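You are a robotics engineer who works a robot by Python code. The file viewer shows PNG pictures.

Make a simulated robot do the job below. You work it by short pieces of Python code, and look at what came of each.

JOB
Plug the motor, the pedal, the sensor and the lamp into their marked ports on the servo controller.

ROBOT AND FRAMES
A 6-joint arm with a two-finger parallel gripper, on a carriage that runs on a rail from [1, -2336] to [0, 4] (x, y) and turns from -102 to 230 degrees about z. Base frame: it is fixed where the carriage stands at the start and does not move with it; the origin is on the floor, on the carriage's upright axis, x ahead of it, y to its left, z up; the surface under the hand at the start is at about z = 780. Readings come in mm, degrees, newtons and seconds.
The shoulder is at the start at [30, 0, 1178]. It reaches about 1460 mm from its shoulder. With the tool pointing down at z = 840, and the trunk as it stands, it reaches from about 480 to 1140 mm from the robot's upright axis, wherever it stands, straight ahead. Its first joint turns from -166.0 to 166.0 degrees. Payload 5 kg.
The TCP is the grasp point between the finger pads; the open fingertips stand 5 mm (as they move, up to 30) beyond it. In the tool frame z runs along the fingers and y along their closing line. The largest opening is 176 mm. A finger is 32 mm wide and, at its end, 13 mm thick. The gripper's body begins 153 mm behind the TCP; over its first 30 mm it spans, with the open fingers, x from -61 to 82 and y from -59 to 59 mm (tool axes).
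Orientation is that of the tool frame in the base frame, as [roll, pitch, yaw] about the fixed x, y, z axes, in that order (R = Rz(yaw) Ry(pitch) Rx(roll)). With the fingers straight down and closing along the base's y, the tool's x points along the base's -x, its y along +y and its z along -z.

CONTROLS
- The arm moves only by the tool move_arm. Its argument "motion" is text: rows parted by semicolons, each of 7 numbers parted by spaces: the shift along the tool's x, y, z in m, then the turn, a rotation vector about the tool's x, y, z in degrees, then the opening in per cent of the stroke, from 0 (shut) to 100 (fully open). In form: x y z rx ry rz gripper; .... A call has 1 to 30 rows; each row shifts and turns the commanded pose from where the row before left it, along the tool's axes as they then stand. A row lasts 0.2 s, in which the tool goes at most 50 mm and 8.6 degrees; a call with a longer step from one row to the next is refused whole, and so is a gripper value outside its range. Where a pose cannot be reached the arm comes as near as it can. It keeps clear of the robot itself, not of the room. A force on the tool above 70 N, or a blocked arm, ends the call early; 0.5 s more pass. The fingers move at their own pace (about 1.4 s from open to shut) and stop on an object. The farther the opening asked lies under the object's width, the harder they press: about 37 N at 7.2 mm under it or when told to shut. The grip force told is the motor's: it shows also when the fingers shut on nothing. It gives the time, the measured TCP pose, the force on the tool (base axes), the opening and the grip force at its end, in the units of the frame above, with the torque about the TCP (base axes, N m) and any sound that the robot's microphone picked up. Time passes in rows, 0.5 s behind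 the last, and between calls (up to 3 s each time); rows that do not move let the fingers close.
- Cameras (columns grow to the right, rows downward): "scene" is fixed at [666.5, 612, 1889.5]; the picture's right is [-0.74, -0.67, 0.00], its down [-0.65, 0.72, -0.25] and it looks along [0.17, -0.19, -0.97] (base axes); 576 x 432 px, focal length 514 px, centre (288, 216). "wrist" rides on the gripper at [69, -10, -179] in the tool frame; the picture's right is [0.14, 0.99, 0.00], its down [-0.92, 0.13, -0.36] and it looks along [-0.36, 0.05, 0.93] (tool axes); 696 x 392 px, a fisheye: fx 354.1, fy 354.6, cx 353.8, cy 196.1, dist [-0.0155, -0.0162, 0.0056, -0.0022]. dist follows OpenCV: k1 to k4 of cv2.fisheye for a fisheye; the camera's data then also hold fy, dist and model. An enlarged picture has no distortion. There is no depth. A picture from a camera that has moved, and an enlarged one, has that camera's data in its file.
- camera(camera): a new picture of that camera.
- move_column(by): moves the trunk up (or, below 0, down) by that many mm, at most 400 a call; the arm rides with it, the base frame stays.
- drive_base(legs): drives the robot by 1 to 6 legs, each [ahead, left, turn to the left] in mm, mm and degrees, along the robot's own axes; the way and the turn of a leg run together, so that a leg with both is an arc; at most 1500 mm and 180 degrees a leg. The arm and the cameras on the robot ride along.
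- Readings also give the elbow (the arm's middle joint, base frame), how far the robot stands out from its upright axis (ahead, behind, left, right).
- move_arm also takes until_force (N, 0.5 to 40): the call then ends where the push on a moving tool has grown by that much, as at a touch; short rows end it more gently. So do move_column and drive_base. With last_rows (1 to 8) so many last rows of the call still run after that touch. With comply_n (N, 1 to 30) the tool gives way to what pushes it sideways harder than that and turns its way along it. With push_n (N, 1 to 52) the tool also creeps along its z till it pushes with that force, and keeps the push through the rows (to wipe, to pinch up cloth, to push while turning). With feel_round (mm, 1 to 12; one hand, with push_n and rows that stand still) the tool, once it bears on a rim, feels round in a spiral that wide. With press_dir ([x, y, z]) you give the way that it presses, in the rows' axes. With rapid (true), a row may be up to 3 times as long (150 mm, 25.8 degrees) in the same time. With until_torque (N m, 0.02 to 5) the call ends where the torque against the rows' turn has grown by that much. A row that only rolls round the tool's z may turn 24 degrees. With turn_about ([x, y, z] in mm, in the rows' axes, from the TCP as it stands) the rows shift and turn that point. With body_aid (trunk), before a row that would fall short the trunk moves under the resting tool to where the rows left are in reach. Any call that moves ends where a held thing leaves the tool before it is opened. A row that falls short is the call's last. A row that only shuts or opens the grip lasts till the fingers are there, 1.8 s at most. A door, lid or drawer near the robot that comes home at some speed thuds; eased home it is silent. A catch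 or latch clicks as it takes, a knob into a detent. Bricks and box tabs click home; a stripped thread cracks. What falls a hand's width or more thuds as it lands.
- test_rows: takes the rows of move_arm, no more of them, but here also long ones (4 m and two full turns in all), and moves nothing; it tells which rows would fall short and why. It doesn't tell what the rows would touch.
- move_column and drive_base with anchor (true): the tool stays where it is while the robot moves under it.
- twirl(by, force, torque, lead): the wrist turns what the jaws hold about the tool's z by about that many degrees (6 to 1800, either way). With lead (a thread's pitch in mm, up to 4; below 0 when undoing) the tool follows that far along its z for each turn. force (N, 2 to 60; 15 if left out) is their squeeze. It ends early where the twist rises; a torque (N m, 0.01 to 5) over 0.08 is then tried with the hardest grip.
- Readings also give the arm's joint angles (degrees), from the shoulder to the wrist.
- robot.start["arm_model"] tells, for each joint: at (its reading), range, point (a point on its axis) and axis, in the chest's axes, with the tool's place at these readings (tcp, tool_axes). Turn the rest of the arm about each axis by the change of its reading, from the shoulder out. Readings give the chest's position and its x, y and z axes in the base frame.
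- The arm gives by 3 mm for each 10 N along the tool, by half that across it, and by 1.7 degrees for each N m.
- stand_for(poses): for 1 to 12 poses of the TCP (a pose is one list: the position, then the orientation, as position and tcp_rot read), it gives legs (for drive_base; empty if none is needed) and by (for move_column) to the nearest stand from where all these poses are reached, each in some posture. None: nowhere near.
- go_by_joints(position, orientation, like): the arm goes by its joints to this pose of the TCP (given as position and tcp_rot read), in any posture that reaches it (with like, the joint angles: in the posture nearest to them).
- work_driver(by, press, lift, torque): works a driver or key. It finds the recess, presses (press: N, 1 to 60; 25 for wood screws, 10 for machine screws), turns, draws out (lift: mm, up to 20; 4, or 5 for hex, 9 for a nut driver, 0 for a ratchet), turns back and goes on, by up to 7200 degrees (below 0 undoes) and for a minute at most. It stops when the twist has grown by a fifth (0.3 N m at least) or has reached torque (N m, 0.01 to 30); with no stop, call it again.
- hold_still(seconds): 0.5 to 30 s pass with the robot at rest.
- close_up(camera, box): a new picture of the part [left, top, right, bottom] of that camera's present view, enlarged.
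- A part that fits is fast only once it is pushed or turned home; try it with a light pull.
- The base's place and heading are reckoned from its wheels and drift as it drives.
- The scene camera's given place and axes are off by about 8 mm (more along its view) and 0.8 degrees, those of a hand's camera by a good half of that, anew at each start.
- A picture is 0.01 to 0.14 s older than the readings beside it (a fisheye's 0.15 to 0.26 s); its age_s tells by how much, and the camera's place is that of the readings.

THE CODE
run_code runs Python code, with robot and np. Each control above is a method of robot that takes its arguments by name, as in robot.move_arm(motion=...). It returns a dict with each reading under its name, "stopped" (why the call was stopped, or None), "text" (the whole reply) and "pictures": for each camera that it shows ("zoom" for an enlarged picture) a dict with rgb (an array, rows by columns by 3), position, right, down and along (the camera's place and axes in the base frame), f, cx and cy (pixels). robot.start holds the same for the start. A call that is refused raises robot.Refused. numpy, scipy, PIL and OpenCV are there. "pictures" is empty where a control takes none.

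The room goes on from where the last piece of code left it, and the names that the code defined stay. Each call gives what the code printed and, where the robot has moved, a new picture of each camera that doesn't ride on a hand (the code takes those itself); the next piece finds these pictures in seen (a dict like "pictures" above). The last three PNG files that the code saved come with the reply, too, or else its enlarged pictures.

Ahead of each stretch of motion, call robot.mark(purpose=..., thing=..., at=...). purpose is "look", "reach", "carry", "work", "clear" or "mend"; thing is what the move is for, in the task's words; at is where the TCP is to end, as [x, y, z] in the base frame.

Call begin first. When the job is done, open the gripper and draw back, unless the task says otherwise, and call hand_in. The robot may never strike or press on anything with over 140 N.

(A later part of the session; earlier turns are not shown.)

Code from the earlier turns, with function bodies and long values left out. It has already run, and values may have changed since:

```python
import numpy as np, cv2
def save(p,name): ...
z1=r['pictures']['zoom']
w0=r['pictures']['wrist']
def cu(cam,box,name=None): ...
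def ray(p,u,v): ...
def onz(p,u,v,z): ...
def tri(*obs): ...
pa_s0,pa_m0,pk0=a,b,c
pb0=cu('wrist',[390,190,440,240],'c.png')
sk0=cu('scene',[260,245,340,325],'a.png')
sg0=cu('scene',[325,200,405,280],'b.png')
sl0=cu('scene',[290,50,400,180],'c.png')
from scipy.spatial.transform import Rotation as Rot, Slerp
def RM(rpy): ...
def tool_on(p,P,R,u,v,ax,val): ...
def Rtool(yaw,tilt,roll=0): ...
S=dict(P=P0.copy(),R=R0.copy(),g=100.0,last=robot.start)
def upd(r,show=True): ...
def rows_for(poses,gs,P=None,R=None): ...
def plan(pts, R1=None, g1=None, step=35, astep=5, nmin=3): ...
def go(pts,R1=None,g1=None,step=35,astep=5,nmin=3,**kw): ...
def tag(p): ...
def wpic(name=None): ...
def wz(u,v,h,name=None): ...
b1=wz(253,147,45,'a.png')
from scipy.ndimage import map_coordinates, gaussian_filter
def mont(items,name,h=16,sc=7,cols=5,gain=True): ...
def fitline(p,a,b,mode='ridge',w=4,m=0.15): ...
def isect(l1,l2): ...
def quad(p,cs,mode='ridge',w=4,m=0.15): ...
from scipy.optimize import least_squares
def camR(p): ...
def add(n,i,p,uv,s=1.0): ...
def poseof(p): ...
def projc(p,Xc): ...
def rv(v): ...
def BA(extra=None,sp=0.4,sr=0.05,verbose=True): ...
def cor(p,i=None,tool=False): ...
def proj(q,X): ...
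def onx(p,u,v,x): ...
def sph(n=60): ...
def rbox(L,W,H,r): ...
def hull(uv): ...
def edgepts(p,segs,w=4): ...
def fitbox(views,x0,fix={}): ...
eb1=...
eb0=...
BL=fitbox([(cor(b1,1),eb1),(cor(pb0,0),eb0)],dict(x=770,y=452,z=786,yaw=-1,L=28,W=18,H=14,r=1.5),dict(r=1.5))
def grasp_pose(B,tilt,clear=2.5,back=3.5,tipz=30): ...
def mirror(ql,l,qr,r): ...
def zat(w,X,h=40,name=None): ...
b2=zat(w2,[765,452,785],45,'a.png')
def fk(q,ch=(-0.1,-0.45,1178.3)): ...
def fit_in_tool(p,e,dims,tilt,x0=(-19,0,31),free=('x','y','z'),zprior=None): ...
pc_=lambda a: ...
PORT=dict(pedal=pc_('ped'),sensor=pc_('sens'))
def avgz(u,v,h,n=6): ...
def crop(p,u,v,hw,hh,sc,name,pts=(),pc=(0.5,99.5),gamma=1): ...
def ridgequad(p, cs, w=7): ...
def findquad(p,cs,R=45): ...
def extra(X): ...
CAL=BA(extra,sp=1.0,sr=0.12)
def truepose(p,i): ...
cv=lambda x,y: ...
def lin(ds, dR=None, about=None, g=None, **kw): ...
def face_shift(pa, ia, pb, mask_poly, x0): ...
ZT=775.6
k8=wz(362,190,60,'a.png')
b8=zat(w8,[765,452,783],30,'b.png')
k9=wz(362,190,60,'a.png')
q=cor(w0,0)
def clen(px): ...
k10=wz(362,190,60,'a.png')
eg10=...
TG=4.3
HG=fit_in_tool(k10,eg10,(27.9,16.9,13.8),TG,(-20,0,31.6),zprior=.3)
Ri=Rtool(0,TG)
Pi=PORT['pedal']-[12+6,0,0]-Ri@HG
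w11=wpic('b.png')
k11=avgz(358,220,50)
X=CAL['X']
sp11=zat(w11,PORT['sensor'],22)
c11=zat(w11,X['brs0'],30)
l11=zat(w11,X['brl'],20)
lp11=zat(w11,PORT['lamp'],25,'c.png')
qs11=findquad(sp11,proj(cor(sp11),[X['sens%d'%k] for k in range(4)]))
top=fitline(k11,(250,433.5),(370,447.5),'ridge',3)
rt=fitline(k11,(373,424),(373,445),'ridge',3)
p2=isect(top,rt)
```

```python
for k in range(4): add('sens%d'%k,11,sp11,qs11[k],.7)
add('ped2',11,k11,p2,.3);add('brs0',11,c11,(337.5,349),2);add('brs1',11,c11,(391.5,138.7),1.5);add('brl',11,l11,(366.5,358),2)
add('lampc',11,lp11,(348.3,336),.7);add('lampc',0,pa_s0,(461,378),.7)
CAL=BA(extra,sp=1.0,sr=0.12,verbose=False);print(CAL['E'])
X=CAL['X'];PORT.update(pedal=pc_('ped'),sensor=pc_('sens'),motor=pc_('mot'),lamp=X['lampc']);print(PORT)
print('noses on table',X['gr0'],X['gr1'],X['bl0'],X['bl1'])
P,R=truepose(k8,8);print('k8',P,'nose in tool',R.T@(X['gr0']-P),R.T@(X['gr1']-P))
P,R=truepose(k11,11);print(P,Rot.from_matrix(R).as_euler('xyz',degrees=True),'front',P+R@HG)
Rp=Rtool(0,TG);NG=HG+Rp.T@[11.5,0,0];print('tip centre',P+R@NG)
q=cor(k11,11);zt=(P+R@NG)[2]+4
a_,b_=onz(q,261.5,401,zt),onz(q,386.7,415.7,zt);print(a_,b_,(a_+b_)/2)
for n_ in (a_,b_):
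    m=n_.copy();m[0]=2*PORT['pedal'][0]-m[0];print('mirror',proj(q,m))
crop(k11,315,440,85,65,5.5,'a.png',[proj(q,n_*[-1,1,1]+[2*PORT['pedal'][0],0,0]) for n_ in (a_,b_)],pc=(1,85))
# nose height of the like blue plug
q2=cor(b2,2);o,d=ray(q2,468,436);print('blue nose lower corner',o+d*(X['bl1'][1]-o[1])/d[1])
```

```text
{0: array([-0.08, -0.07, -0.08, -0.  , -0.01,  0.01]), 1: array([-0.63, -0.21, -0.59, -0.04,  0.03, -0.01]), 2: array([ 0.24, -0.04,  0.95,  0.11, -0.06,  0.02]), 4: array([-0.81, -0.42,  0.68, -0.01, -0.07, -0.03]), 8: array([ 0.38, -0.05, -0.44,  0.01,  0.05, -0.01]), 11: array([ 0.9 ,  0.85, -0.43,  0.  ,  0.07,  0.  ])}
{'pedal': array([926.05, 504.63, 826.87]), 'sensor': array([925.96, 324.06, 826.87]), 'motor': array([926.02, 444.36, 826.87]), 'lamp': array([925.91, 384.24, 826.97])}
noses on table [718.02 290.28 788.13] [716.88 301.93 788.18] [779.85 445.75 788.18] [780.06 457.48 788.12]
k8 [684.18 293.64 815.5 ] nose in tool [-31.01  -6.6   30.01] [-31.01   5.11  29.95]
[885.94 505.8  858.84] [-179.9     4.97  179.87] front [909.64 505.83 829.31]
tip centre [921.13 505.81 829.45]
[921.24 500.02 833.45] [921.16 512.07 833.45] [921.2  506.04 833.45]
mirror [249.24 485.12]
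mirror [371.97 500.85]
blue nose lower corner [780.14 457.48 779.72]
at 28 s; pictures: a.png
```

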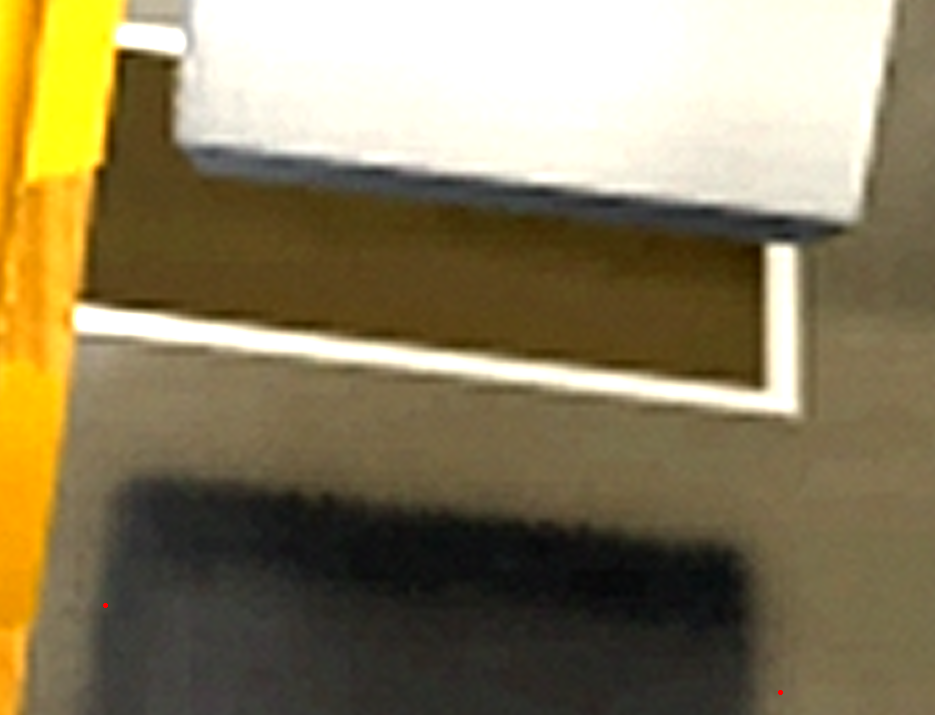

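```python
qt=cor(k11,tool=True)
a_,b_=onz(qt,263.3,401.2,25.9),onz(qt,386.7,415.7,25.9);print(a_,b_)
TG=4.25;Rp=Rtool(0,TG);NG=(a_+b_)/2+Rp.T@[0.8,0,-4.2];HG=NG-Rp.T@[12,0,0];print(NG,HG,fit_in_tool(k10,eg10,(27.8,16.8,13.8),TG))
P,R=truepose(k11,11);off=PORT['pedal']-(P+R@NG);print(off)
dR=Rp@R.T
robot.mark(purpose='work',thing='pedal plug',at=[903,504.5,854.5])
r=lin([(0.8,off[1]*.5,off[2]*.5),(1.8,off[1],off[2]),(2.5,off[1],off[2])],dR,NG)
w12=wpic();k12=avgz(358,220,50);sp12=zat(w12,PORT['sensor'],22);c12=zat(w12,X['brs0'],30);lp12=zat(w12,PORT['lamp'],25)
qs12=findquad(sp12,proj(cor(sp12),[X['sens%d'%k] for k in range(4)]))
crop(k12,325,430,85,65,5.5,'a.png',pc=(1,85))
def glint(p,uv,R=30):
    g=gaussian_filter(p['rgb'].astype(float).mean(2),1.5)-gaussian_filter(p['rgb'].astype(float).mean(2),4);u,v=int(uv[0]),int(uv[1]);s=g[v-R:v+R,u-R:u+R]
    j,i=np.unravel_index(np.argmax(s),s.shape);u,v=u-R+i,v-R+j;w=np.clip(g[v-4:v+5,u-4:u+5]-g[v,u]*.4,0,None);k=np.arange(-4,5)
    return np.array([u+(w.sum(0)@k)/w.sum(),v+(w.sum(1)@k)/w.sum()])
def darkblob(p,uv,R=90):
    g=gaussian_filter(p['rgb'].astype(float).mean(2),1);u,v=int(uv[0]),int(uv[1]);s=g[v-R//2:v+R//2,u-R:u+R];m=(s<(np.median(s)+np.percentile(s,2))/2).astype(np.uint8)
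    n,l,st,c=cv2.connectedComponentsWithStats(m);k=1+np.argmax(st[1:,4]);return c[k]+[u-R,v-R//2]
gl=glint(c12,proj(cor(c12),X['brs1']));lc=darkblob(lp12,proj(cor(lp12),X['lampc']));print(darkblob(lp11,(348,336)),glint(c11,(391,138)))
mont([(sp12,*qs12[0]),(sp12,*qs12[2]),(c12,*gl),(lp12,*lc)],'b.png',h=55,sc=2)
```

```text
[-31.76  -5.58  25.9 ] [-31.67   6.16  25.9 ]
res [ 0.3 -0.3 -0.4 -0.1  0.2  0.2 -0.3  0.3]
[-32.2    0.29  30.15] [-20.24   0.29  29.26] [-20.53   0.04  29.96]
[ 5.41 -1.32 -4.72]
t 29.0 pos [889.5, 505.3, 854.7] rot [-179.8, 4.1, -180.0] F [0.6, -0.1, 0.4] T [-0.03, 0.06, -0.02] grip 17.5 36.8 stopped None
[347.91 336.05] [391.4  138.83]
at 29 s; pictures: scene, a.png, b.png
```

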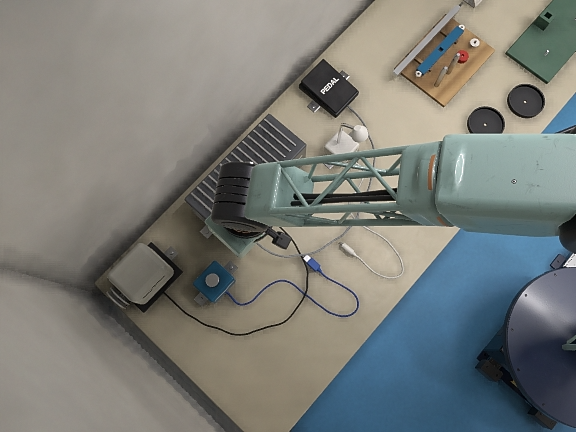

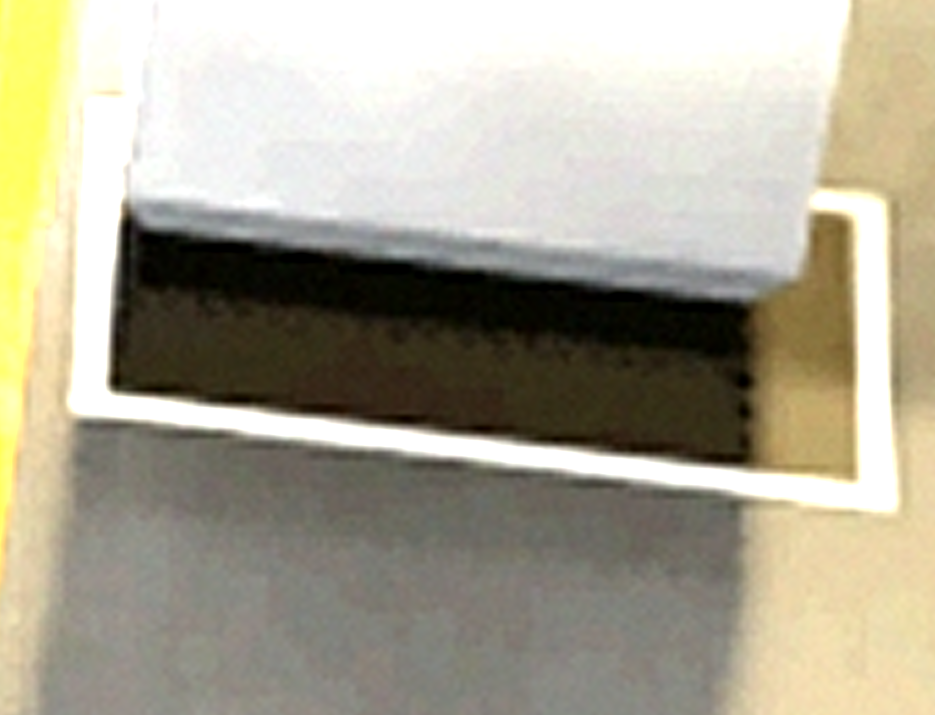

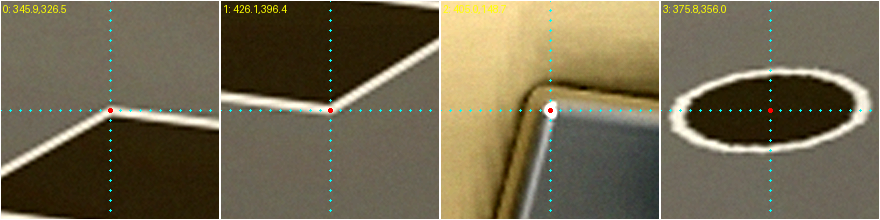

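```python
def pnp(obs,sp=1.0,sr=0.1):
    P0_,R0_=poseof(obs[0][1]);X=CAL['X']
    def res(e):
        P=P0_+e[:3];R=rv(e[3:])@R0_;C=P+R@CAL['pc'];M=R@CAL['Rc']
        return np.concatenate([e[:3]/sp,e[3:]/sr]+[(projc(p,M.T@((X[n] if isinstance(n,str) else n)-C))-uv)/s for n,p,uv,s in obs])
    s=least_squares(res,np.zeros(6));print('pnp',s.x,'res',s.fun[6:].round(1));return P0_+s.x[:3],rv(s.x[3:])@R0_
cv=lambda x,y:np.array([240+x/5.5,365+y/5.5])
P,R=pnp([('sens%d'%k,sp12,qs12[k],1) for k in range(4)]+[('brs1',c12,gl,1),('lampc',lp12,lc,.7),('ped2',k12,cv(876,495),.4),('ped3',k12,cv(90,403),.4),('ped1',k12,cv(870,205),.4)])
P12,R12=P,R
print(P,Rot.from_matrix(R).as_euler('xyz',degrees=True));off=PORT['pedal']-(P+R@NG);print(off)
def camat(p,P,R):
    q=cor(p,tool=True)
    for k in ('right','down','along'): q[k]=R@q[k]
    q['position']=P+R@q['position'];return q
q=camat(k12,P,R);T=P+R@NG
for d in ([0,5.05,-3.4],[-.8,5.85,-4.2],[0,5.05,3.4],[-.8,5.85,4.2]):
    m=T+d;m[0]=2*PORT['pedal'][0]-m[0];print((proj(q,m)-[240,365])*5.5)
```

```text
pnp [-0.44 -0.15  0.52 -0.   -0.02  0.04] res [ 0.2  0.4 -0.6  0.4 -0.1 -0.2  0.6 -0.2 -0.3 -0.  -0.3 -0.3  1.3  1.  -0.8 -1.  -0.3  0. ]
[889.33 503.69 853.7 ] [179.98   4.24 179.84]
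[2.37 0.73 0.85]
[709.71 319.93]
[747.12 340.2 ]
[712.95 522.79]
[752.37 591.83]
at 29 s; pictures: none, as the robot has not moved
```

```python
robot.mark(purpose='work',thing='pedal plug',at=[903.7,504.5,854.5])
r=lin([(x,0.6,0.7) for x in (0.7,2,3.5,5.5,7.5,9.5,11.5,13,14.5,16,17.2,18.4,19.5)],rv([0,0,0.1]),NG,until_force=25)
k13=avgz(358,220,50,3);save(k13,'a.png')
def face_shift2(qa,pb,mask_poly,x0):
    pa=qa;m=np.zeros(pa['rgb'].shape[:2],np.uint8);cv2.fillPoly(m,[np.array(mask_poly)],1);vv,uu=np.nonzero(m);uu,vv=uu[::3],vv[::3]
    D=np.c_[(uu-qa['cx'])/qa['f'],(vv-qa['cy'])/qa['f'],np.ones(len(uu))]@np.array([qa['right'],qa['down'],qa['along']]);W=qa['position']+D*((PORT['motor'][0]-qa['position'][0])/D[:,:1])
    qb=dict(qa);qb['cx'],qb['cy'],qb['f']=pb['cx']-.5,pb['cy']-.5,pb['f']
    hp=lambda p:(lambda g:gaussian_filter(g,1.5)-gaussian_filter(g,10))(p.get('flt',p['rgb']).astype(float).mean(2))
    ga=hp(pa)[vv,uu];ga=(ga-ga.mean())/ga.std();gb=hp(pb)
    def res(x):
        uv=proj(qb,W-[x[0],x[1],x0[2]]);b=map_coordinates(gb,[uv[:,1],uv[:,0]],order=1);return (b-b.mean())/b.std()-ga
    x=min(([a,b] for a in np.arange(0,20,.5) for b in np.arange(-2,2.1,.5)+.01),key=lambda x:np.std(res(x)))
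    s=least_squares(res,x,diff_step=1e-3);return s.x,np.std(s.fun)
save(k12,'b.png')
print(face_shift2(camat(k12,P12,R12),k13,[(255,520),(480,545),(480,635),(255,610)],[14,.7,.85]))
```

```text
t 31.7 pos [902.4, 504.7, 856.1] rot [-179.9, 3.7, -179.7] F [-16.1, -1.5, 3.7] T [-0.05, 0.35, -0.12] grip 17.5 36.9 stopped None
['heard: snap']
(array([14.78,  0.99]), np.float64(0.49455884604964595))
at 32 s; pictures: scene, a.png, b.png
```

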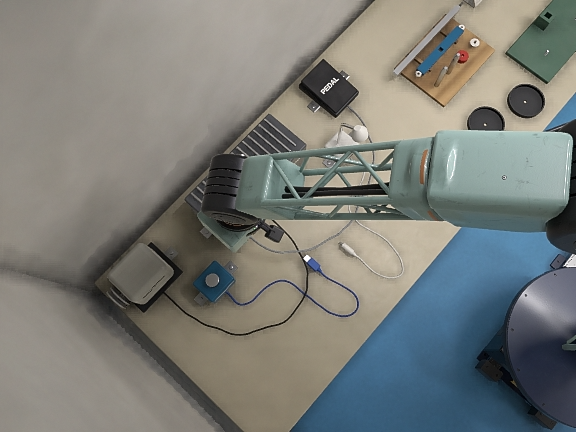

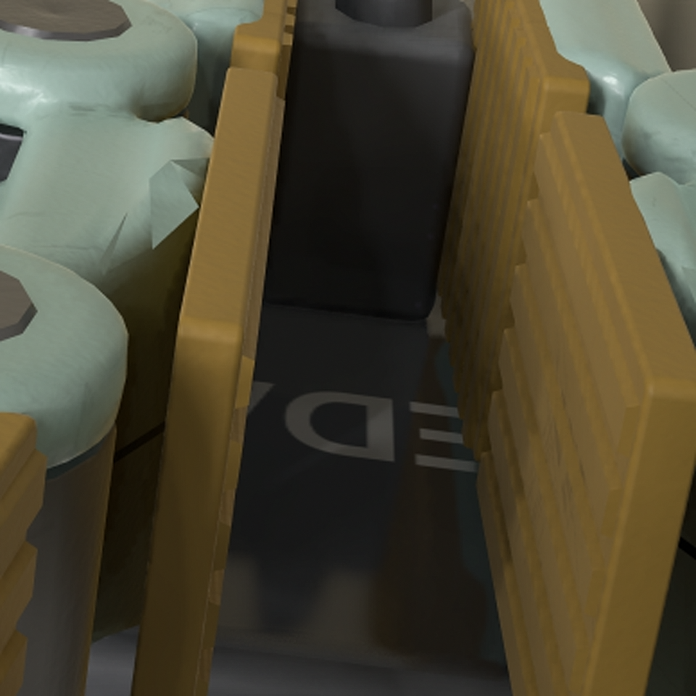

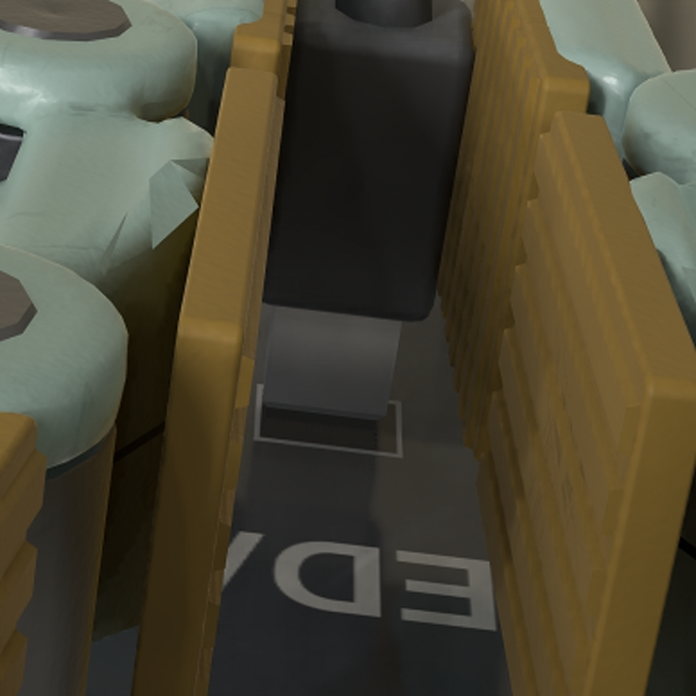

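```python
robot.mark(purpose='work',thing='pedal plug',at=[902,504.6,855.5])
r=lin([(-x,0,0) for x in (1.5,3,4.5,5.6,6.4)],None,NG,until_force=20)
k14=avgz(358,220,50,3)
print(face_shift2(camat(k12,P12,R12),k14,[(255,520),(480,545),(480,635),(255,610)],[14,.7,.85]))
s14=cu('scene',[270,215,370,300],'a.png');w14=wpic('b.png')
```

```text
t 33.1 pos [902.1, 504.6, 855.8] rot [-180.0, 4.1, -179.8] F [2.3, 2.9, 0.9] T [0.07, -0.2, 0.04] grip 16.8 36.3 stopped None
(array([14.68,  1.02]), np.float64(0.4660330130074795))
at 33 s; pictures: scene, a.png, b.png
```

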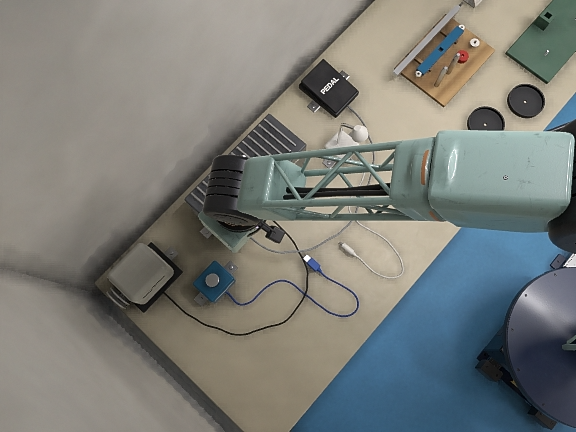

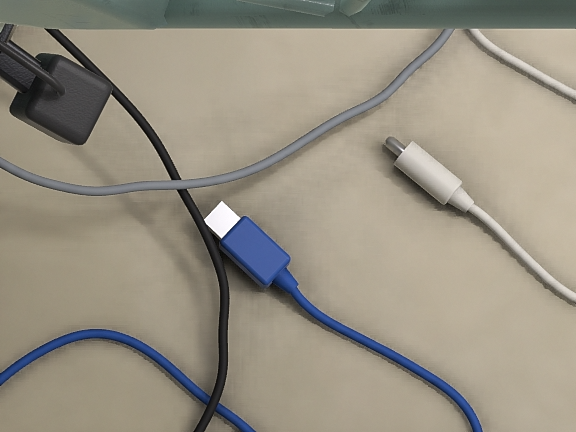

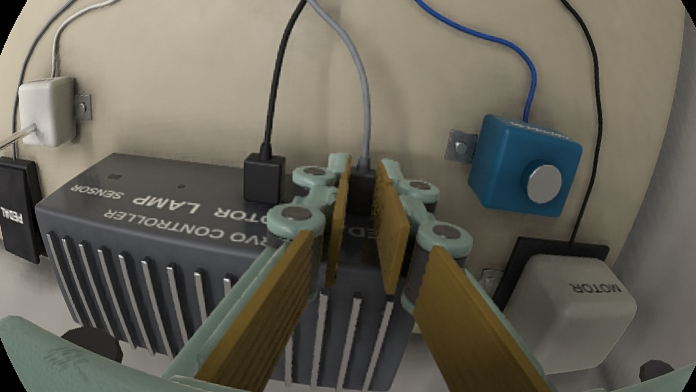

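```python
X=CAL['X']
so=[(X['bl0'],sk0,(324,52)),(X['bl1'],sk0,(305,73)),(X['gr0'],sg0,(339,118)),(X['gr1'],sg0,(322,141)),(PORT['pedal'],z1,(256,343)),(PORT['sensor'],z1,(408,182)),(X['brl'],sl0,(212,378)),(X['bk0'],sk0,(199,259))]
def scor(p,e):
    q=dict(p);M=rv(e[3:])@camR(p);q['right'],q['down'],q['along']=M.T;q['position']=p['position']+e[:3];return q
s=least_squares(lambda e:np.concatenate([e[:3]/10,e[3:]/1]+[proj(scor(p,e),W)-uv for W,p,uv in so]),np.zeros(6),loss='soft_l1');SE=s.x;print(SE,s.fun[6:].round(1))
def dense(px,n=20):
    px=np.array(px,float);return np.concatenate([np.linspace(px[i],px[i+1],n) for i in range(len(px)-1)])
def curve3(qa,pa,qb,pb):
    out=[]
    for uv in pa:
        best=min((tri((qa,*uv),(qb,*w)) for w in dense(pb)),key=lambda t:t[1][0]);out.append([*best[0],best[1][0]])
    return np.array(out)
blk=[(115,92),(150,133),(175,178),(200,222),(218,258),(225,295),(223,350),(218,395),(200,430)]
print(curve3(cor(b8,8),[(428,540),(470,485),(520,428),(570,380),(630,335),(690,306)],scor(s14,SE),blk))
eb2=edgepts(b2,[((254,175),(282,378)),((298,392),(432,406)),((471,135),(487,330)),((258,150),(300,103)),((408,108),(450,111)),((485,345),(452,396))])
eb8=edgepts(b8,[((330,130),(238,280)),((360,119),(412,129)),((545,247),(422,423)),((335,415),(400,428)),((512,183),(543,228))])
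BL=fitbox([(cor(b1,1),eb1),(cor(pb0,0),eb0),(cor(b2,2),eb2),(cor(b8,8),eb8)],BL,dict(r=1.5));print(BL)
print('grey lead',[onz(scor(s14,SE),*uv,z) for uv,z in [((180,185),812),((230,176),805),((280,157),795),((330,123),786),((385,96),780),((440,42),780)]])
print('white plug',[onz(scor(s14,SE),*uv,783.5) for uv in [(387,140),(403,153),(452,193),(470,208)]])
```

```text
[-5.39  3.38  9.7   0.35 -0.76  0.09] [ 1.5  0.6  0.8  0.5 -0.9  0.2  0.  -0.5  0.2 -1.3  0.2  0.5 -0.4 -2.7 -1.6 -0. ]
[[776.6 461.2 797.5   0. ]
 [770.1 463.6 795.6   0.1]
 [763.5 466.4 793.9   0.2]
 [758.3 470.2 791.6   0.2]
 [752.5 474.7 790.1   0.1]
 [748.1 479.7 789.    0.1]]
res [-0.7  0.1 -1.3 -0.8  0.1 -0.6  0.3  0.1  1.8  1.2  0.4  0.1 -0.6  0.1  0.4 -0.2 -0.1  0.2 -0.2 -0.  -0.8 -0.6 -1.1 -0.  -2.1 -1.6  0.9  0.1  1.2  1.1  2.4
  1.9  0.3  0.1 -0.8  0.5 -2.8 -3.1  1.  -0.3  2.1  2.9 -1.3 -1.4]
{'x': 769.07, 'y': 451.93, 'z': 783.94, 'yaw': -1.13, 'L': 27.66, 'W': 16.76, 'H': 14.15, 'r': 1.5}
grey lead [array([795.21, 455.73, 812.  ]), array([782.88, 437.57, 805.  ]), array([773.56, 415.35, 795.  ]), array([768.29, 387.87, 786.  ]), array([758.93, 361.41, 780.  ]), array([756.87, 326.75, 780.  ])]
white plug [array([745.17, 376.48, 783.5 ]), array([736.26, 376.19, 783.5 ]), array([709.06, 375.4 , 783.5 ]), array([699.04, 375.22, 783.5 ])]
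at 33 s; pictures: none, as the robot has not moved
```

```python
ZT=776.9
r=lin([(-0.9,0,0)],None,NG)
k14=avgz(358,220,50,3)
fs=face_shift2(camat(k12,P12,R12),k14,[(255,520),(480,545),(480,635),(255,610)],[14,.7,.85]);print(fs)
assert fs[0][0]>14.1 and r['contact_force'][0]>2.5
robot.mark(purpose='clear',thing='pedal plug',at=[885,504,905])
upd(robot.move_arm(motion='0 0 0 0 0 0 16'));S['g']=16
Pg,Rg=grasp_pose(BL,5,clear=3,back=7);print(Pg)
robot.mark(purpose='reach',thing='sensor plug',at=Pg.tolist())
Pb=Pg+[-17,0.3,2]
go([S['P']+[-10,0,60],S['P']+[-50,0,65],Pb+[0,0,110],Pb+[-2,0,55],Pb],Rg,15.5,step=27)
w15=wpic('b.png');k15=wz(362,215,60,'a.png')
```

```text
t 33.6 pos [902.1, 504.6, 855.7] rot [-180.0, 4.2, -179.7] F [3.9, 0.3, 1.8] T [0.02, -0.19, -0.01] grip 16.8 36.7 stopped None
(array([14.54,  0.98]), np.float64(0.4619206386748114))
t 34.6 pos [901.3, 503.3, 854.2] rot [-180.0, 4.6, -179.9] F [1.0, 0.4, 1.0] T [0.02, 0.01, -0.04] grip 28.1 0.2 stopped None
[743.52 452.43 811.18]
t 38.3 pos [725.9, 454.5, 815.4] rot [-180.0, 4.4, 179.3] F [0.6, 0.5, -0.1] T [0.01, 0.04, 0.02] grip 28.1 0.0 stopped None
at 38 s; pictures: scene, b.png, a.png
```

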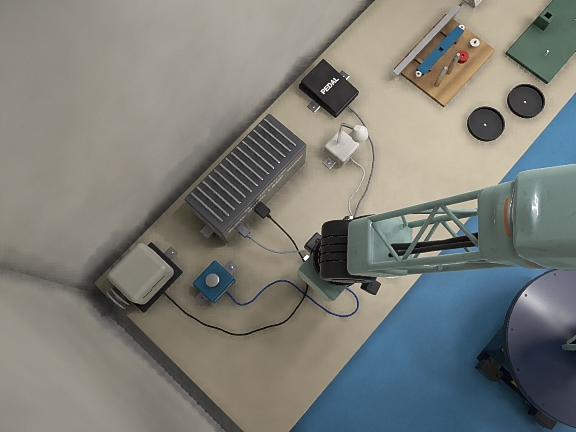

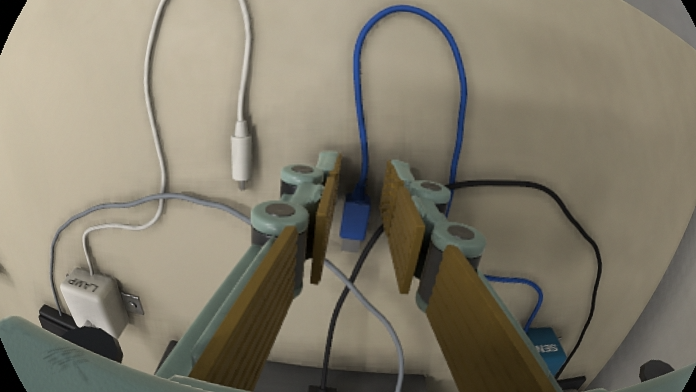

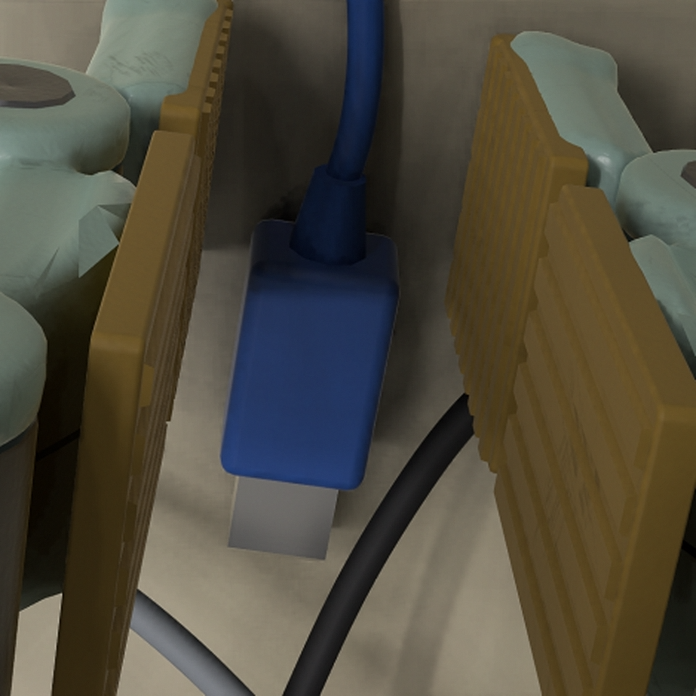

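```python
eb15=edgepts(k15,[((246,280),(222,455)),((234,475),(348,490)),((397,305),(367,470)),((265,220),(293,222)),((368,233),(386,236))])
h15=fit_in_tool(k15,eb15,(27.7,16.8,14.0),4.4,(-40,0,33));print(h15)
P,R=poseof(k15);print(P,Rot.from_matrix(R).as_euler('xyz',degrees=True),fk(k15['q']),R.T@(np.array([BL['x'],BL['y'],BL['z']])-P))
e15=wz(241,152,48,'a.png')
mont([(k15,229,546),(k15,326,559),(k15,*proj(cor(k15),X['bl0'])),(k15,*proj(cor(k15),X['bl1']))],'b.png')
qq=camat(k15,np.zeros(3),Rtool(0,4.4))
print(fitbox([(qq,eb15)],dict(x=43,y=-2,z=-31,yaw=0,L=27.7,W=16.8,H=14,r=1.5),dict(L=27.7,W=16.8,H=14,r=1.5)))
```

```text
res [-2.8  0.9 -0.   1.1 -0.2 -1.6  1.   0.8 -0.3 -0.4]
[-39.87  -0.05  34.16]
[725.28 452.68 815.41] [-179.82    4.33  179.23] (array([725.66, 452.4 , 814.91]), array([-179.83,    4.29,  179.24])) [-41.3   -0.06  34.69]
res [-2.1 -0.2  0.6  0.7 -1.4 -0.8  0.3  0.4  0.3  0.3]
{'x': 42.44, 'y': -0.2, 'z': -31.15, 'yaw': -0.79, 'L': 27.7, 'W': 16.8, 'H': 14.0, 'r': 1.5}
at 38 s; pictures: a.png, b.png
```

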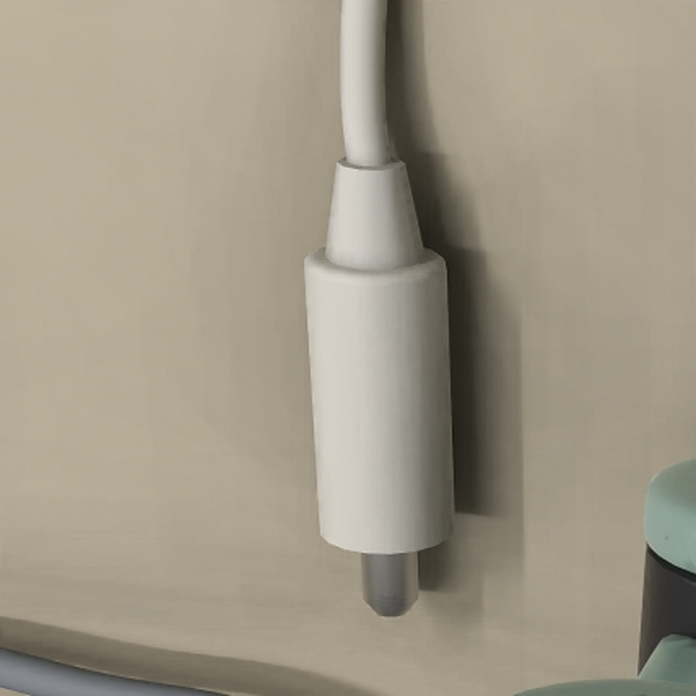

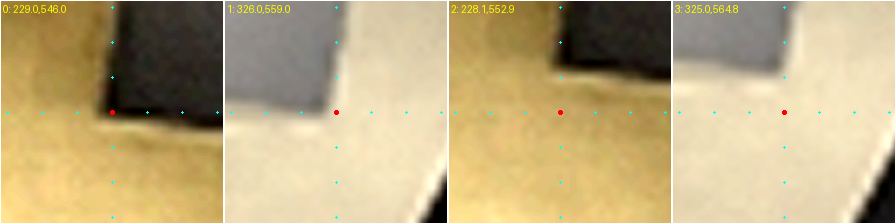

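```python
add('bl0',15,k15,(227.8,546.5));add('bl1',15,k15,(325,559.2))
robot.mark(purpose='reach',thing='sensor plug',at=[743,452.3,811.8])
r=lin([(2,-0.1,-2),(6.5,-.2,-3.3),(12,-.3,-3.5),(16,-.4,-3.5),(17.5,-.4,-3.5),(17.5,-.4,-3.5),(17.5,-.4,-3.5),(17.5,-.4,-3.5)],rv([0,0,-.5]),g=[15.5]*6+[0,0])
w16=wpic('b.png');k16=wz(362,190,60,'a.png')
print(poseof(k16)[0],Rot.from_matrix(poseof(k16)[1]).as_euler('xyz',degrees=True),fk(k16['q']))
e16=wz(241,125,48,'c.png')
```

```text
t 40.1 pos [743.0, 452.0, 812.6] rot [-179.7, 4.2, 178.2] F [-0.6, -0.7, -0.1] T [-0.02, 0.01, 0.0] grip 17.3 36.4 stopped None
['mean force: [-0.29, -0.17, -0.19]']
[743.42 451.3  812.34] [-179.89    4.2   178.19] (array([743.62, 452.13, 812.96]), array([-179.85,    4.28,  178.31]))
at 40 s; pictures: scene, b.png, a.png, c.png
```

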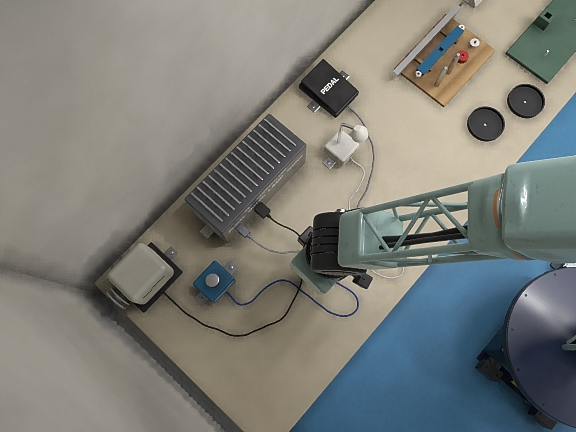

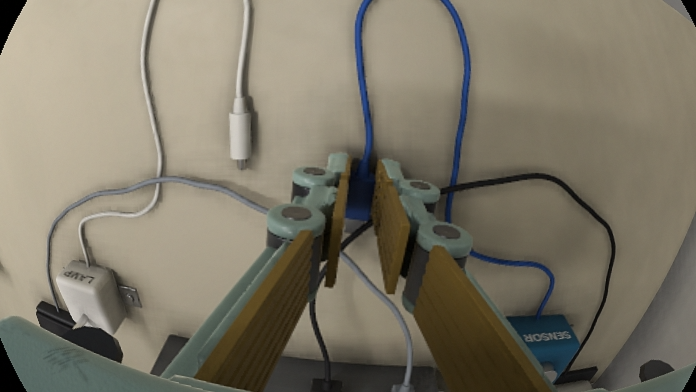

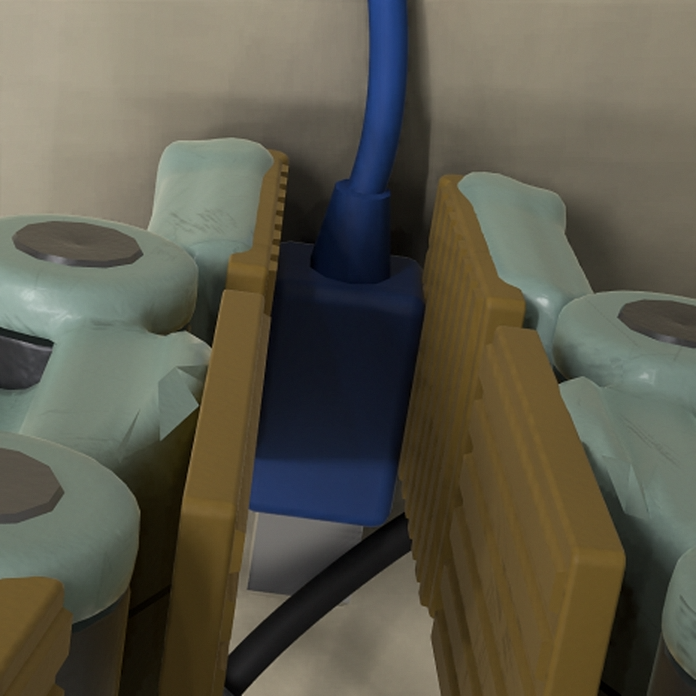

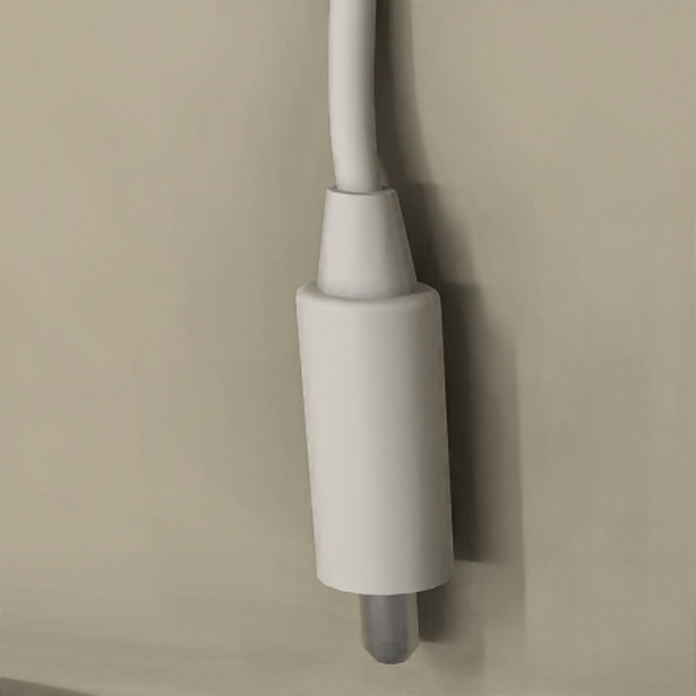

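```python
eb16=np.r_[edgepts(k16,[((258,511),(372,526)),((285,242),(308,244)),((392,255),(408,258))]),edgepts(k16,[((398,470),(392,510))],3)]
TB=4.22;Rp=Rtool(0,TB)
print(fit_in_tool(k16,eb16,(27.7,16.8,14.0),TB))
nl=fitline(k16,(254,588.5),(295,594),'edge',3);print(nl)
HB=fit_in_tool(k16,eb16,(27.7,16.8,14.0),TB,(-23,0,30.4),zprior=.3);NB=HB+Rp.T@[12,0,0];print(HB,NB)
Pi=PORT['sensor']-[5,0,0]-Rp@NB;print(Pi)
robot.mark(purpose='carry',thing='sensor plug',at=Pi.tolist())
A=S['P'].copy()
pts=[A+[-45,-3,0],A+[-50,-4,5],A+[-40,-4,110],[830,450,905],[865,400,905],[860,324,895],[860,324,856],Pi]
poses,gs=plan(pts,Rp,0,step=22);print(np.array([p for p,_ in poses]).round(0).tolist())
```

```text
res [-0.2  0.2  0.5  0.1 -0.2 -0.4  0.2 -0.2]
[-23.06  -0.13  28.96]
(array([253.74, 590.45]), array([294.77, 595.73]))
res [ 0.9  1.3  1.   0.6  0.3  0.1  0.2 -0.2 -0.8]
[-23.48  -0.    30.16] [-35.45  -0.    31.04]
[883.33 324.06 855.22]
[[741.0, 452.0, 813.0], [735.0, 451.0, 813.0], [726.0, 451.0, 814.0], [716.0, 450.0, 819.0], [712.0, 449.0, 832.0], [718.0, 447.0, 848.0], [730.0, 445.0, 862.0], [745.0, 441.0, 874.0], [763.0, 435.0, 883.0], [782.0, 427.0, 890.0], [800.0, 417.0, 894.0], [818.0, 404.0, 896.0], [833.0, 390.0, 895.0], [845.0, 375.0, 892.0], [854.0, 360.0, 886.0], [860.0, 346.0, 879.0], [865.0, 334.0, 872.0], [870.0, 327.0, 863.0], [876.0, 324.0, 857.0], [881.0, 324.0, 855.0], [883.0, 324.0, 855.0]]
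at 40 s; pictures: none, as the robot has not moved
```

```python
go(pts,Rp,0,step=20)
w17=wpic('b.png');k17=avgz(358,220,50);save(k17,'a.png')
```

```text
t 45.1 pos [884.1, 326.2, 854.5] rot [179.8, 4.3, -179.7] F [0.7, 1.2, -1.2] T [0.0, 0.0, 0.01] grip 17.3 36.1 stopped None
at 45 s; pictures: scene, b.png, a.png
```

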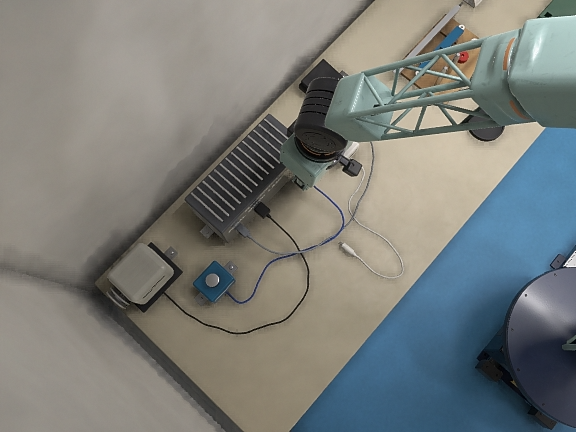

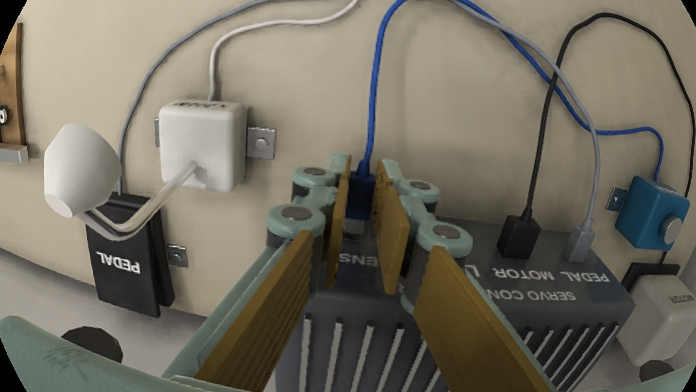

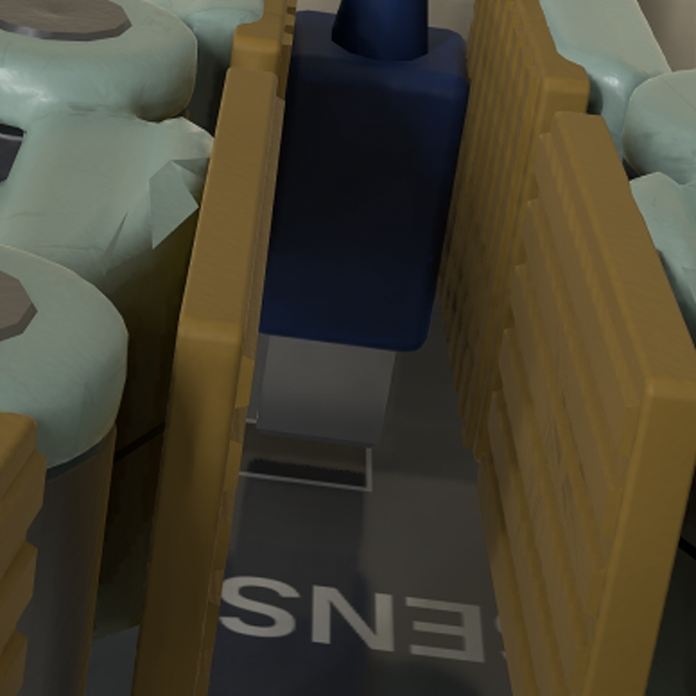

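```python
l17=zat(w17,X['brl'],28);t17=zat(w17,(X['L']+X['Pp'])/2,26)
crop(k17,320,460,85,65,5.5,'a.png',pc=(1,92))
its=[(l17,'brl'),(t17,'L'),(t17,'Pp')]
mont([(p,*proj(cor(p),X[n])) for p,n in its],'b.png',h=30,sc=5);print([proj(cor(p),X[n]) for p,n in its])
save(t17,'c.png');print(poseof(k17)[0],fk(k17['q']))
```

```text
[array([365.9 , 361.49]), array([ 60.76, 301.7 ]), array([595.42, 367.54])]
[884.05 326.53 855.  ] (array([884.6 , 325.34, 854.21]), array([ 179.88,    4.38, -179.73]))
at 45 s; pictures: a.png, b.png, c.png
```

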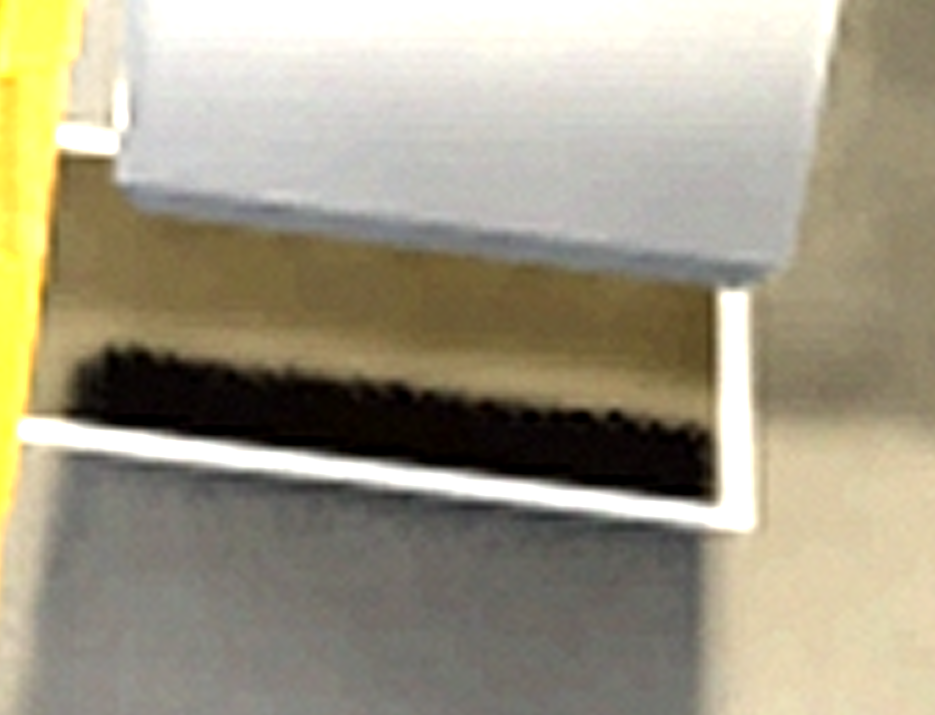

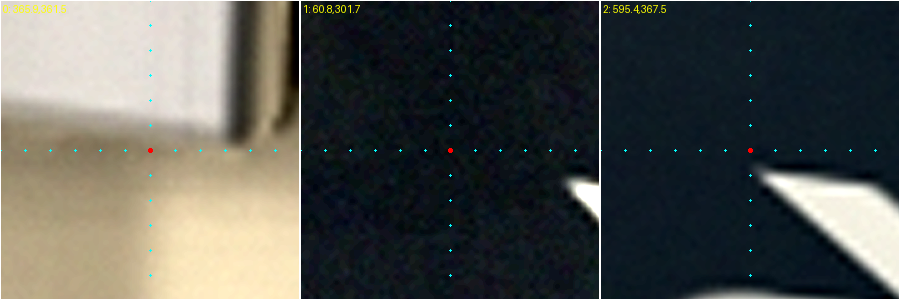

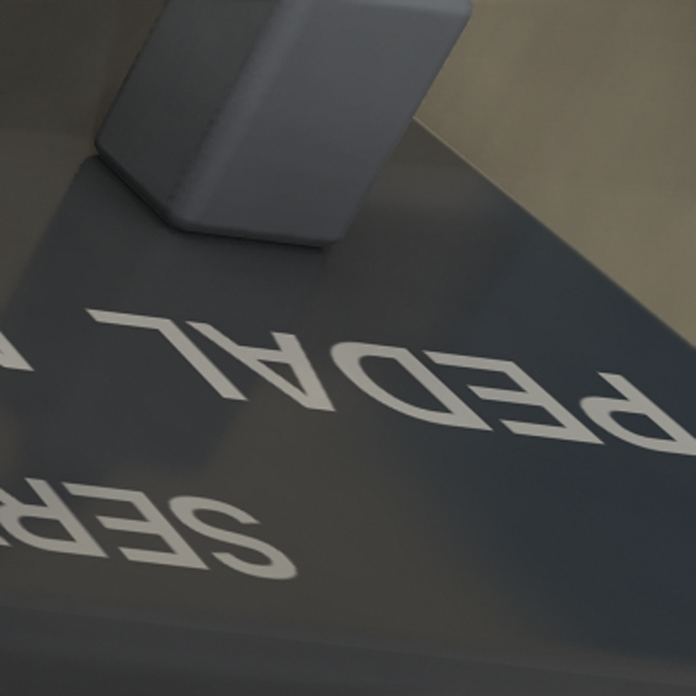

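```python
cv=lambda x,y:np.array([235+x/5.5,395+y/5.5])
P,R=pnp([('sens2',k17,cv(738,517),.3),('brl',l17,(382.5,359.5),2),('L',t17,(83.5,307.3),1),('Pp',t17,(620.5,374.8),1)])
P17,R17=P,R;print(P,Rot.from_matrix(R).as_euler('xyz',degrees=True))
qt=cor(k17,tool=True)
for zt in (25.3,26.0,26.7):
    a_,b_=onz(qt,*cv(124,182),zt),onz(qt,*cv(790,263),zt);N=(a_+b_)/2+Rp.T@[0.8,0,-4.2];T=P+R@N
    m=T+[-.8,5.85,-4.2];m[0]=2*PORT['sensor'][0]-m[0]
    print(zt,np.linalg.norm(a_-b_),N,'off',PORT['sensor']-T,'mirror',(proj(camat(k17,P,R),m)-[235,395])*5.5)
# same for the pedal plug's first view, for comparison (band end was seen at 625)
P,R=truepose(k11,11);m=P+R@NG+[-.8,5.85,-4.2];m[0]=2*PORT['pedal'][0]-m[0];print((proj(cor(k11,11),m)-[230,375])*5.5)
P,R=pnp([('bl0',k15,(227.8,546.5),.5),('bl1',k15,(325,559.2),.5)]);print(P,R.T@(X['bl0']-P))
```

```text
pnp [ 0.45 -1.61 -0.44 -0.11 -0.01  0.09] res [-0.1  0.1  0.1  0.1  0.4 -0.1 -0.3 -0.3]
[884.5  324.91 854.56] [ 179.78    4.41 -179.66]
25.3 11.536861134801713 [-34.81  -0.01  29.55] off [ 4.48 -1.18 -0.9 ] mirror [698.59 514.57]
26.0 11.576563871082696 [-35.16   0.04  30.25] off [ 4.07 -1.23 -0.23] mirror [704.59 475.88]
26.7 11.616266607363672 [-35.52   0.09  30.95] off [ 3.66 -1.28  0.44] mirror [710.56 437.34]
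[754.36 564.77]
pnp [ 0.74  0.1   0.16 -0.01 -0.    0.02] res [ 0.3  0.7 -0.3 -0.7]
[726.02 452.78 815.57] [-51.7   -6.21  31.4 ]
at 45 s; pictures: none, as the robot has not moved
```

```python
NB=np.array([-35.2,0.05,30.35])
robot.mark(purpose='work',thing='sensor plug',at=[900.5,324,854.5])
r=lin([(x,-0.95,-0.1) for x in (0.8,1.8,3,4.5,6.5,8.5,10.5,12.5,14.5,16,17.5,18.8,20,21)],Rp@R17.T,NB,until_force=25)
k18=avgz(358,220,50,3);save(k18,'a.png')
MS=[(235,565),(485,592),(485,672),(235,645)]
print(face_shift2(camat(k17,P17,R17),k18,MS,[16,-1.2,-.15]))
```

```text
t 48.2 pos [900.1, 323.8, 855.4] rot [179.9, 3.8, -179.7] F [-14.9, -1.5, 5.1] T [0.0, 0.15, -0.04] grip 16.8 36.6 stopped None
['heard: snap']
(array([16.51, -0.83]), np.float64(0.4100759313934897))
at 48 s; pictures: scene, a.png
```

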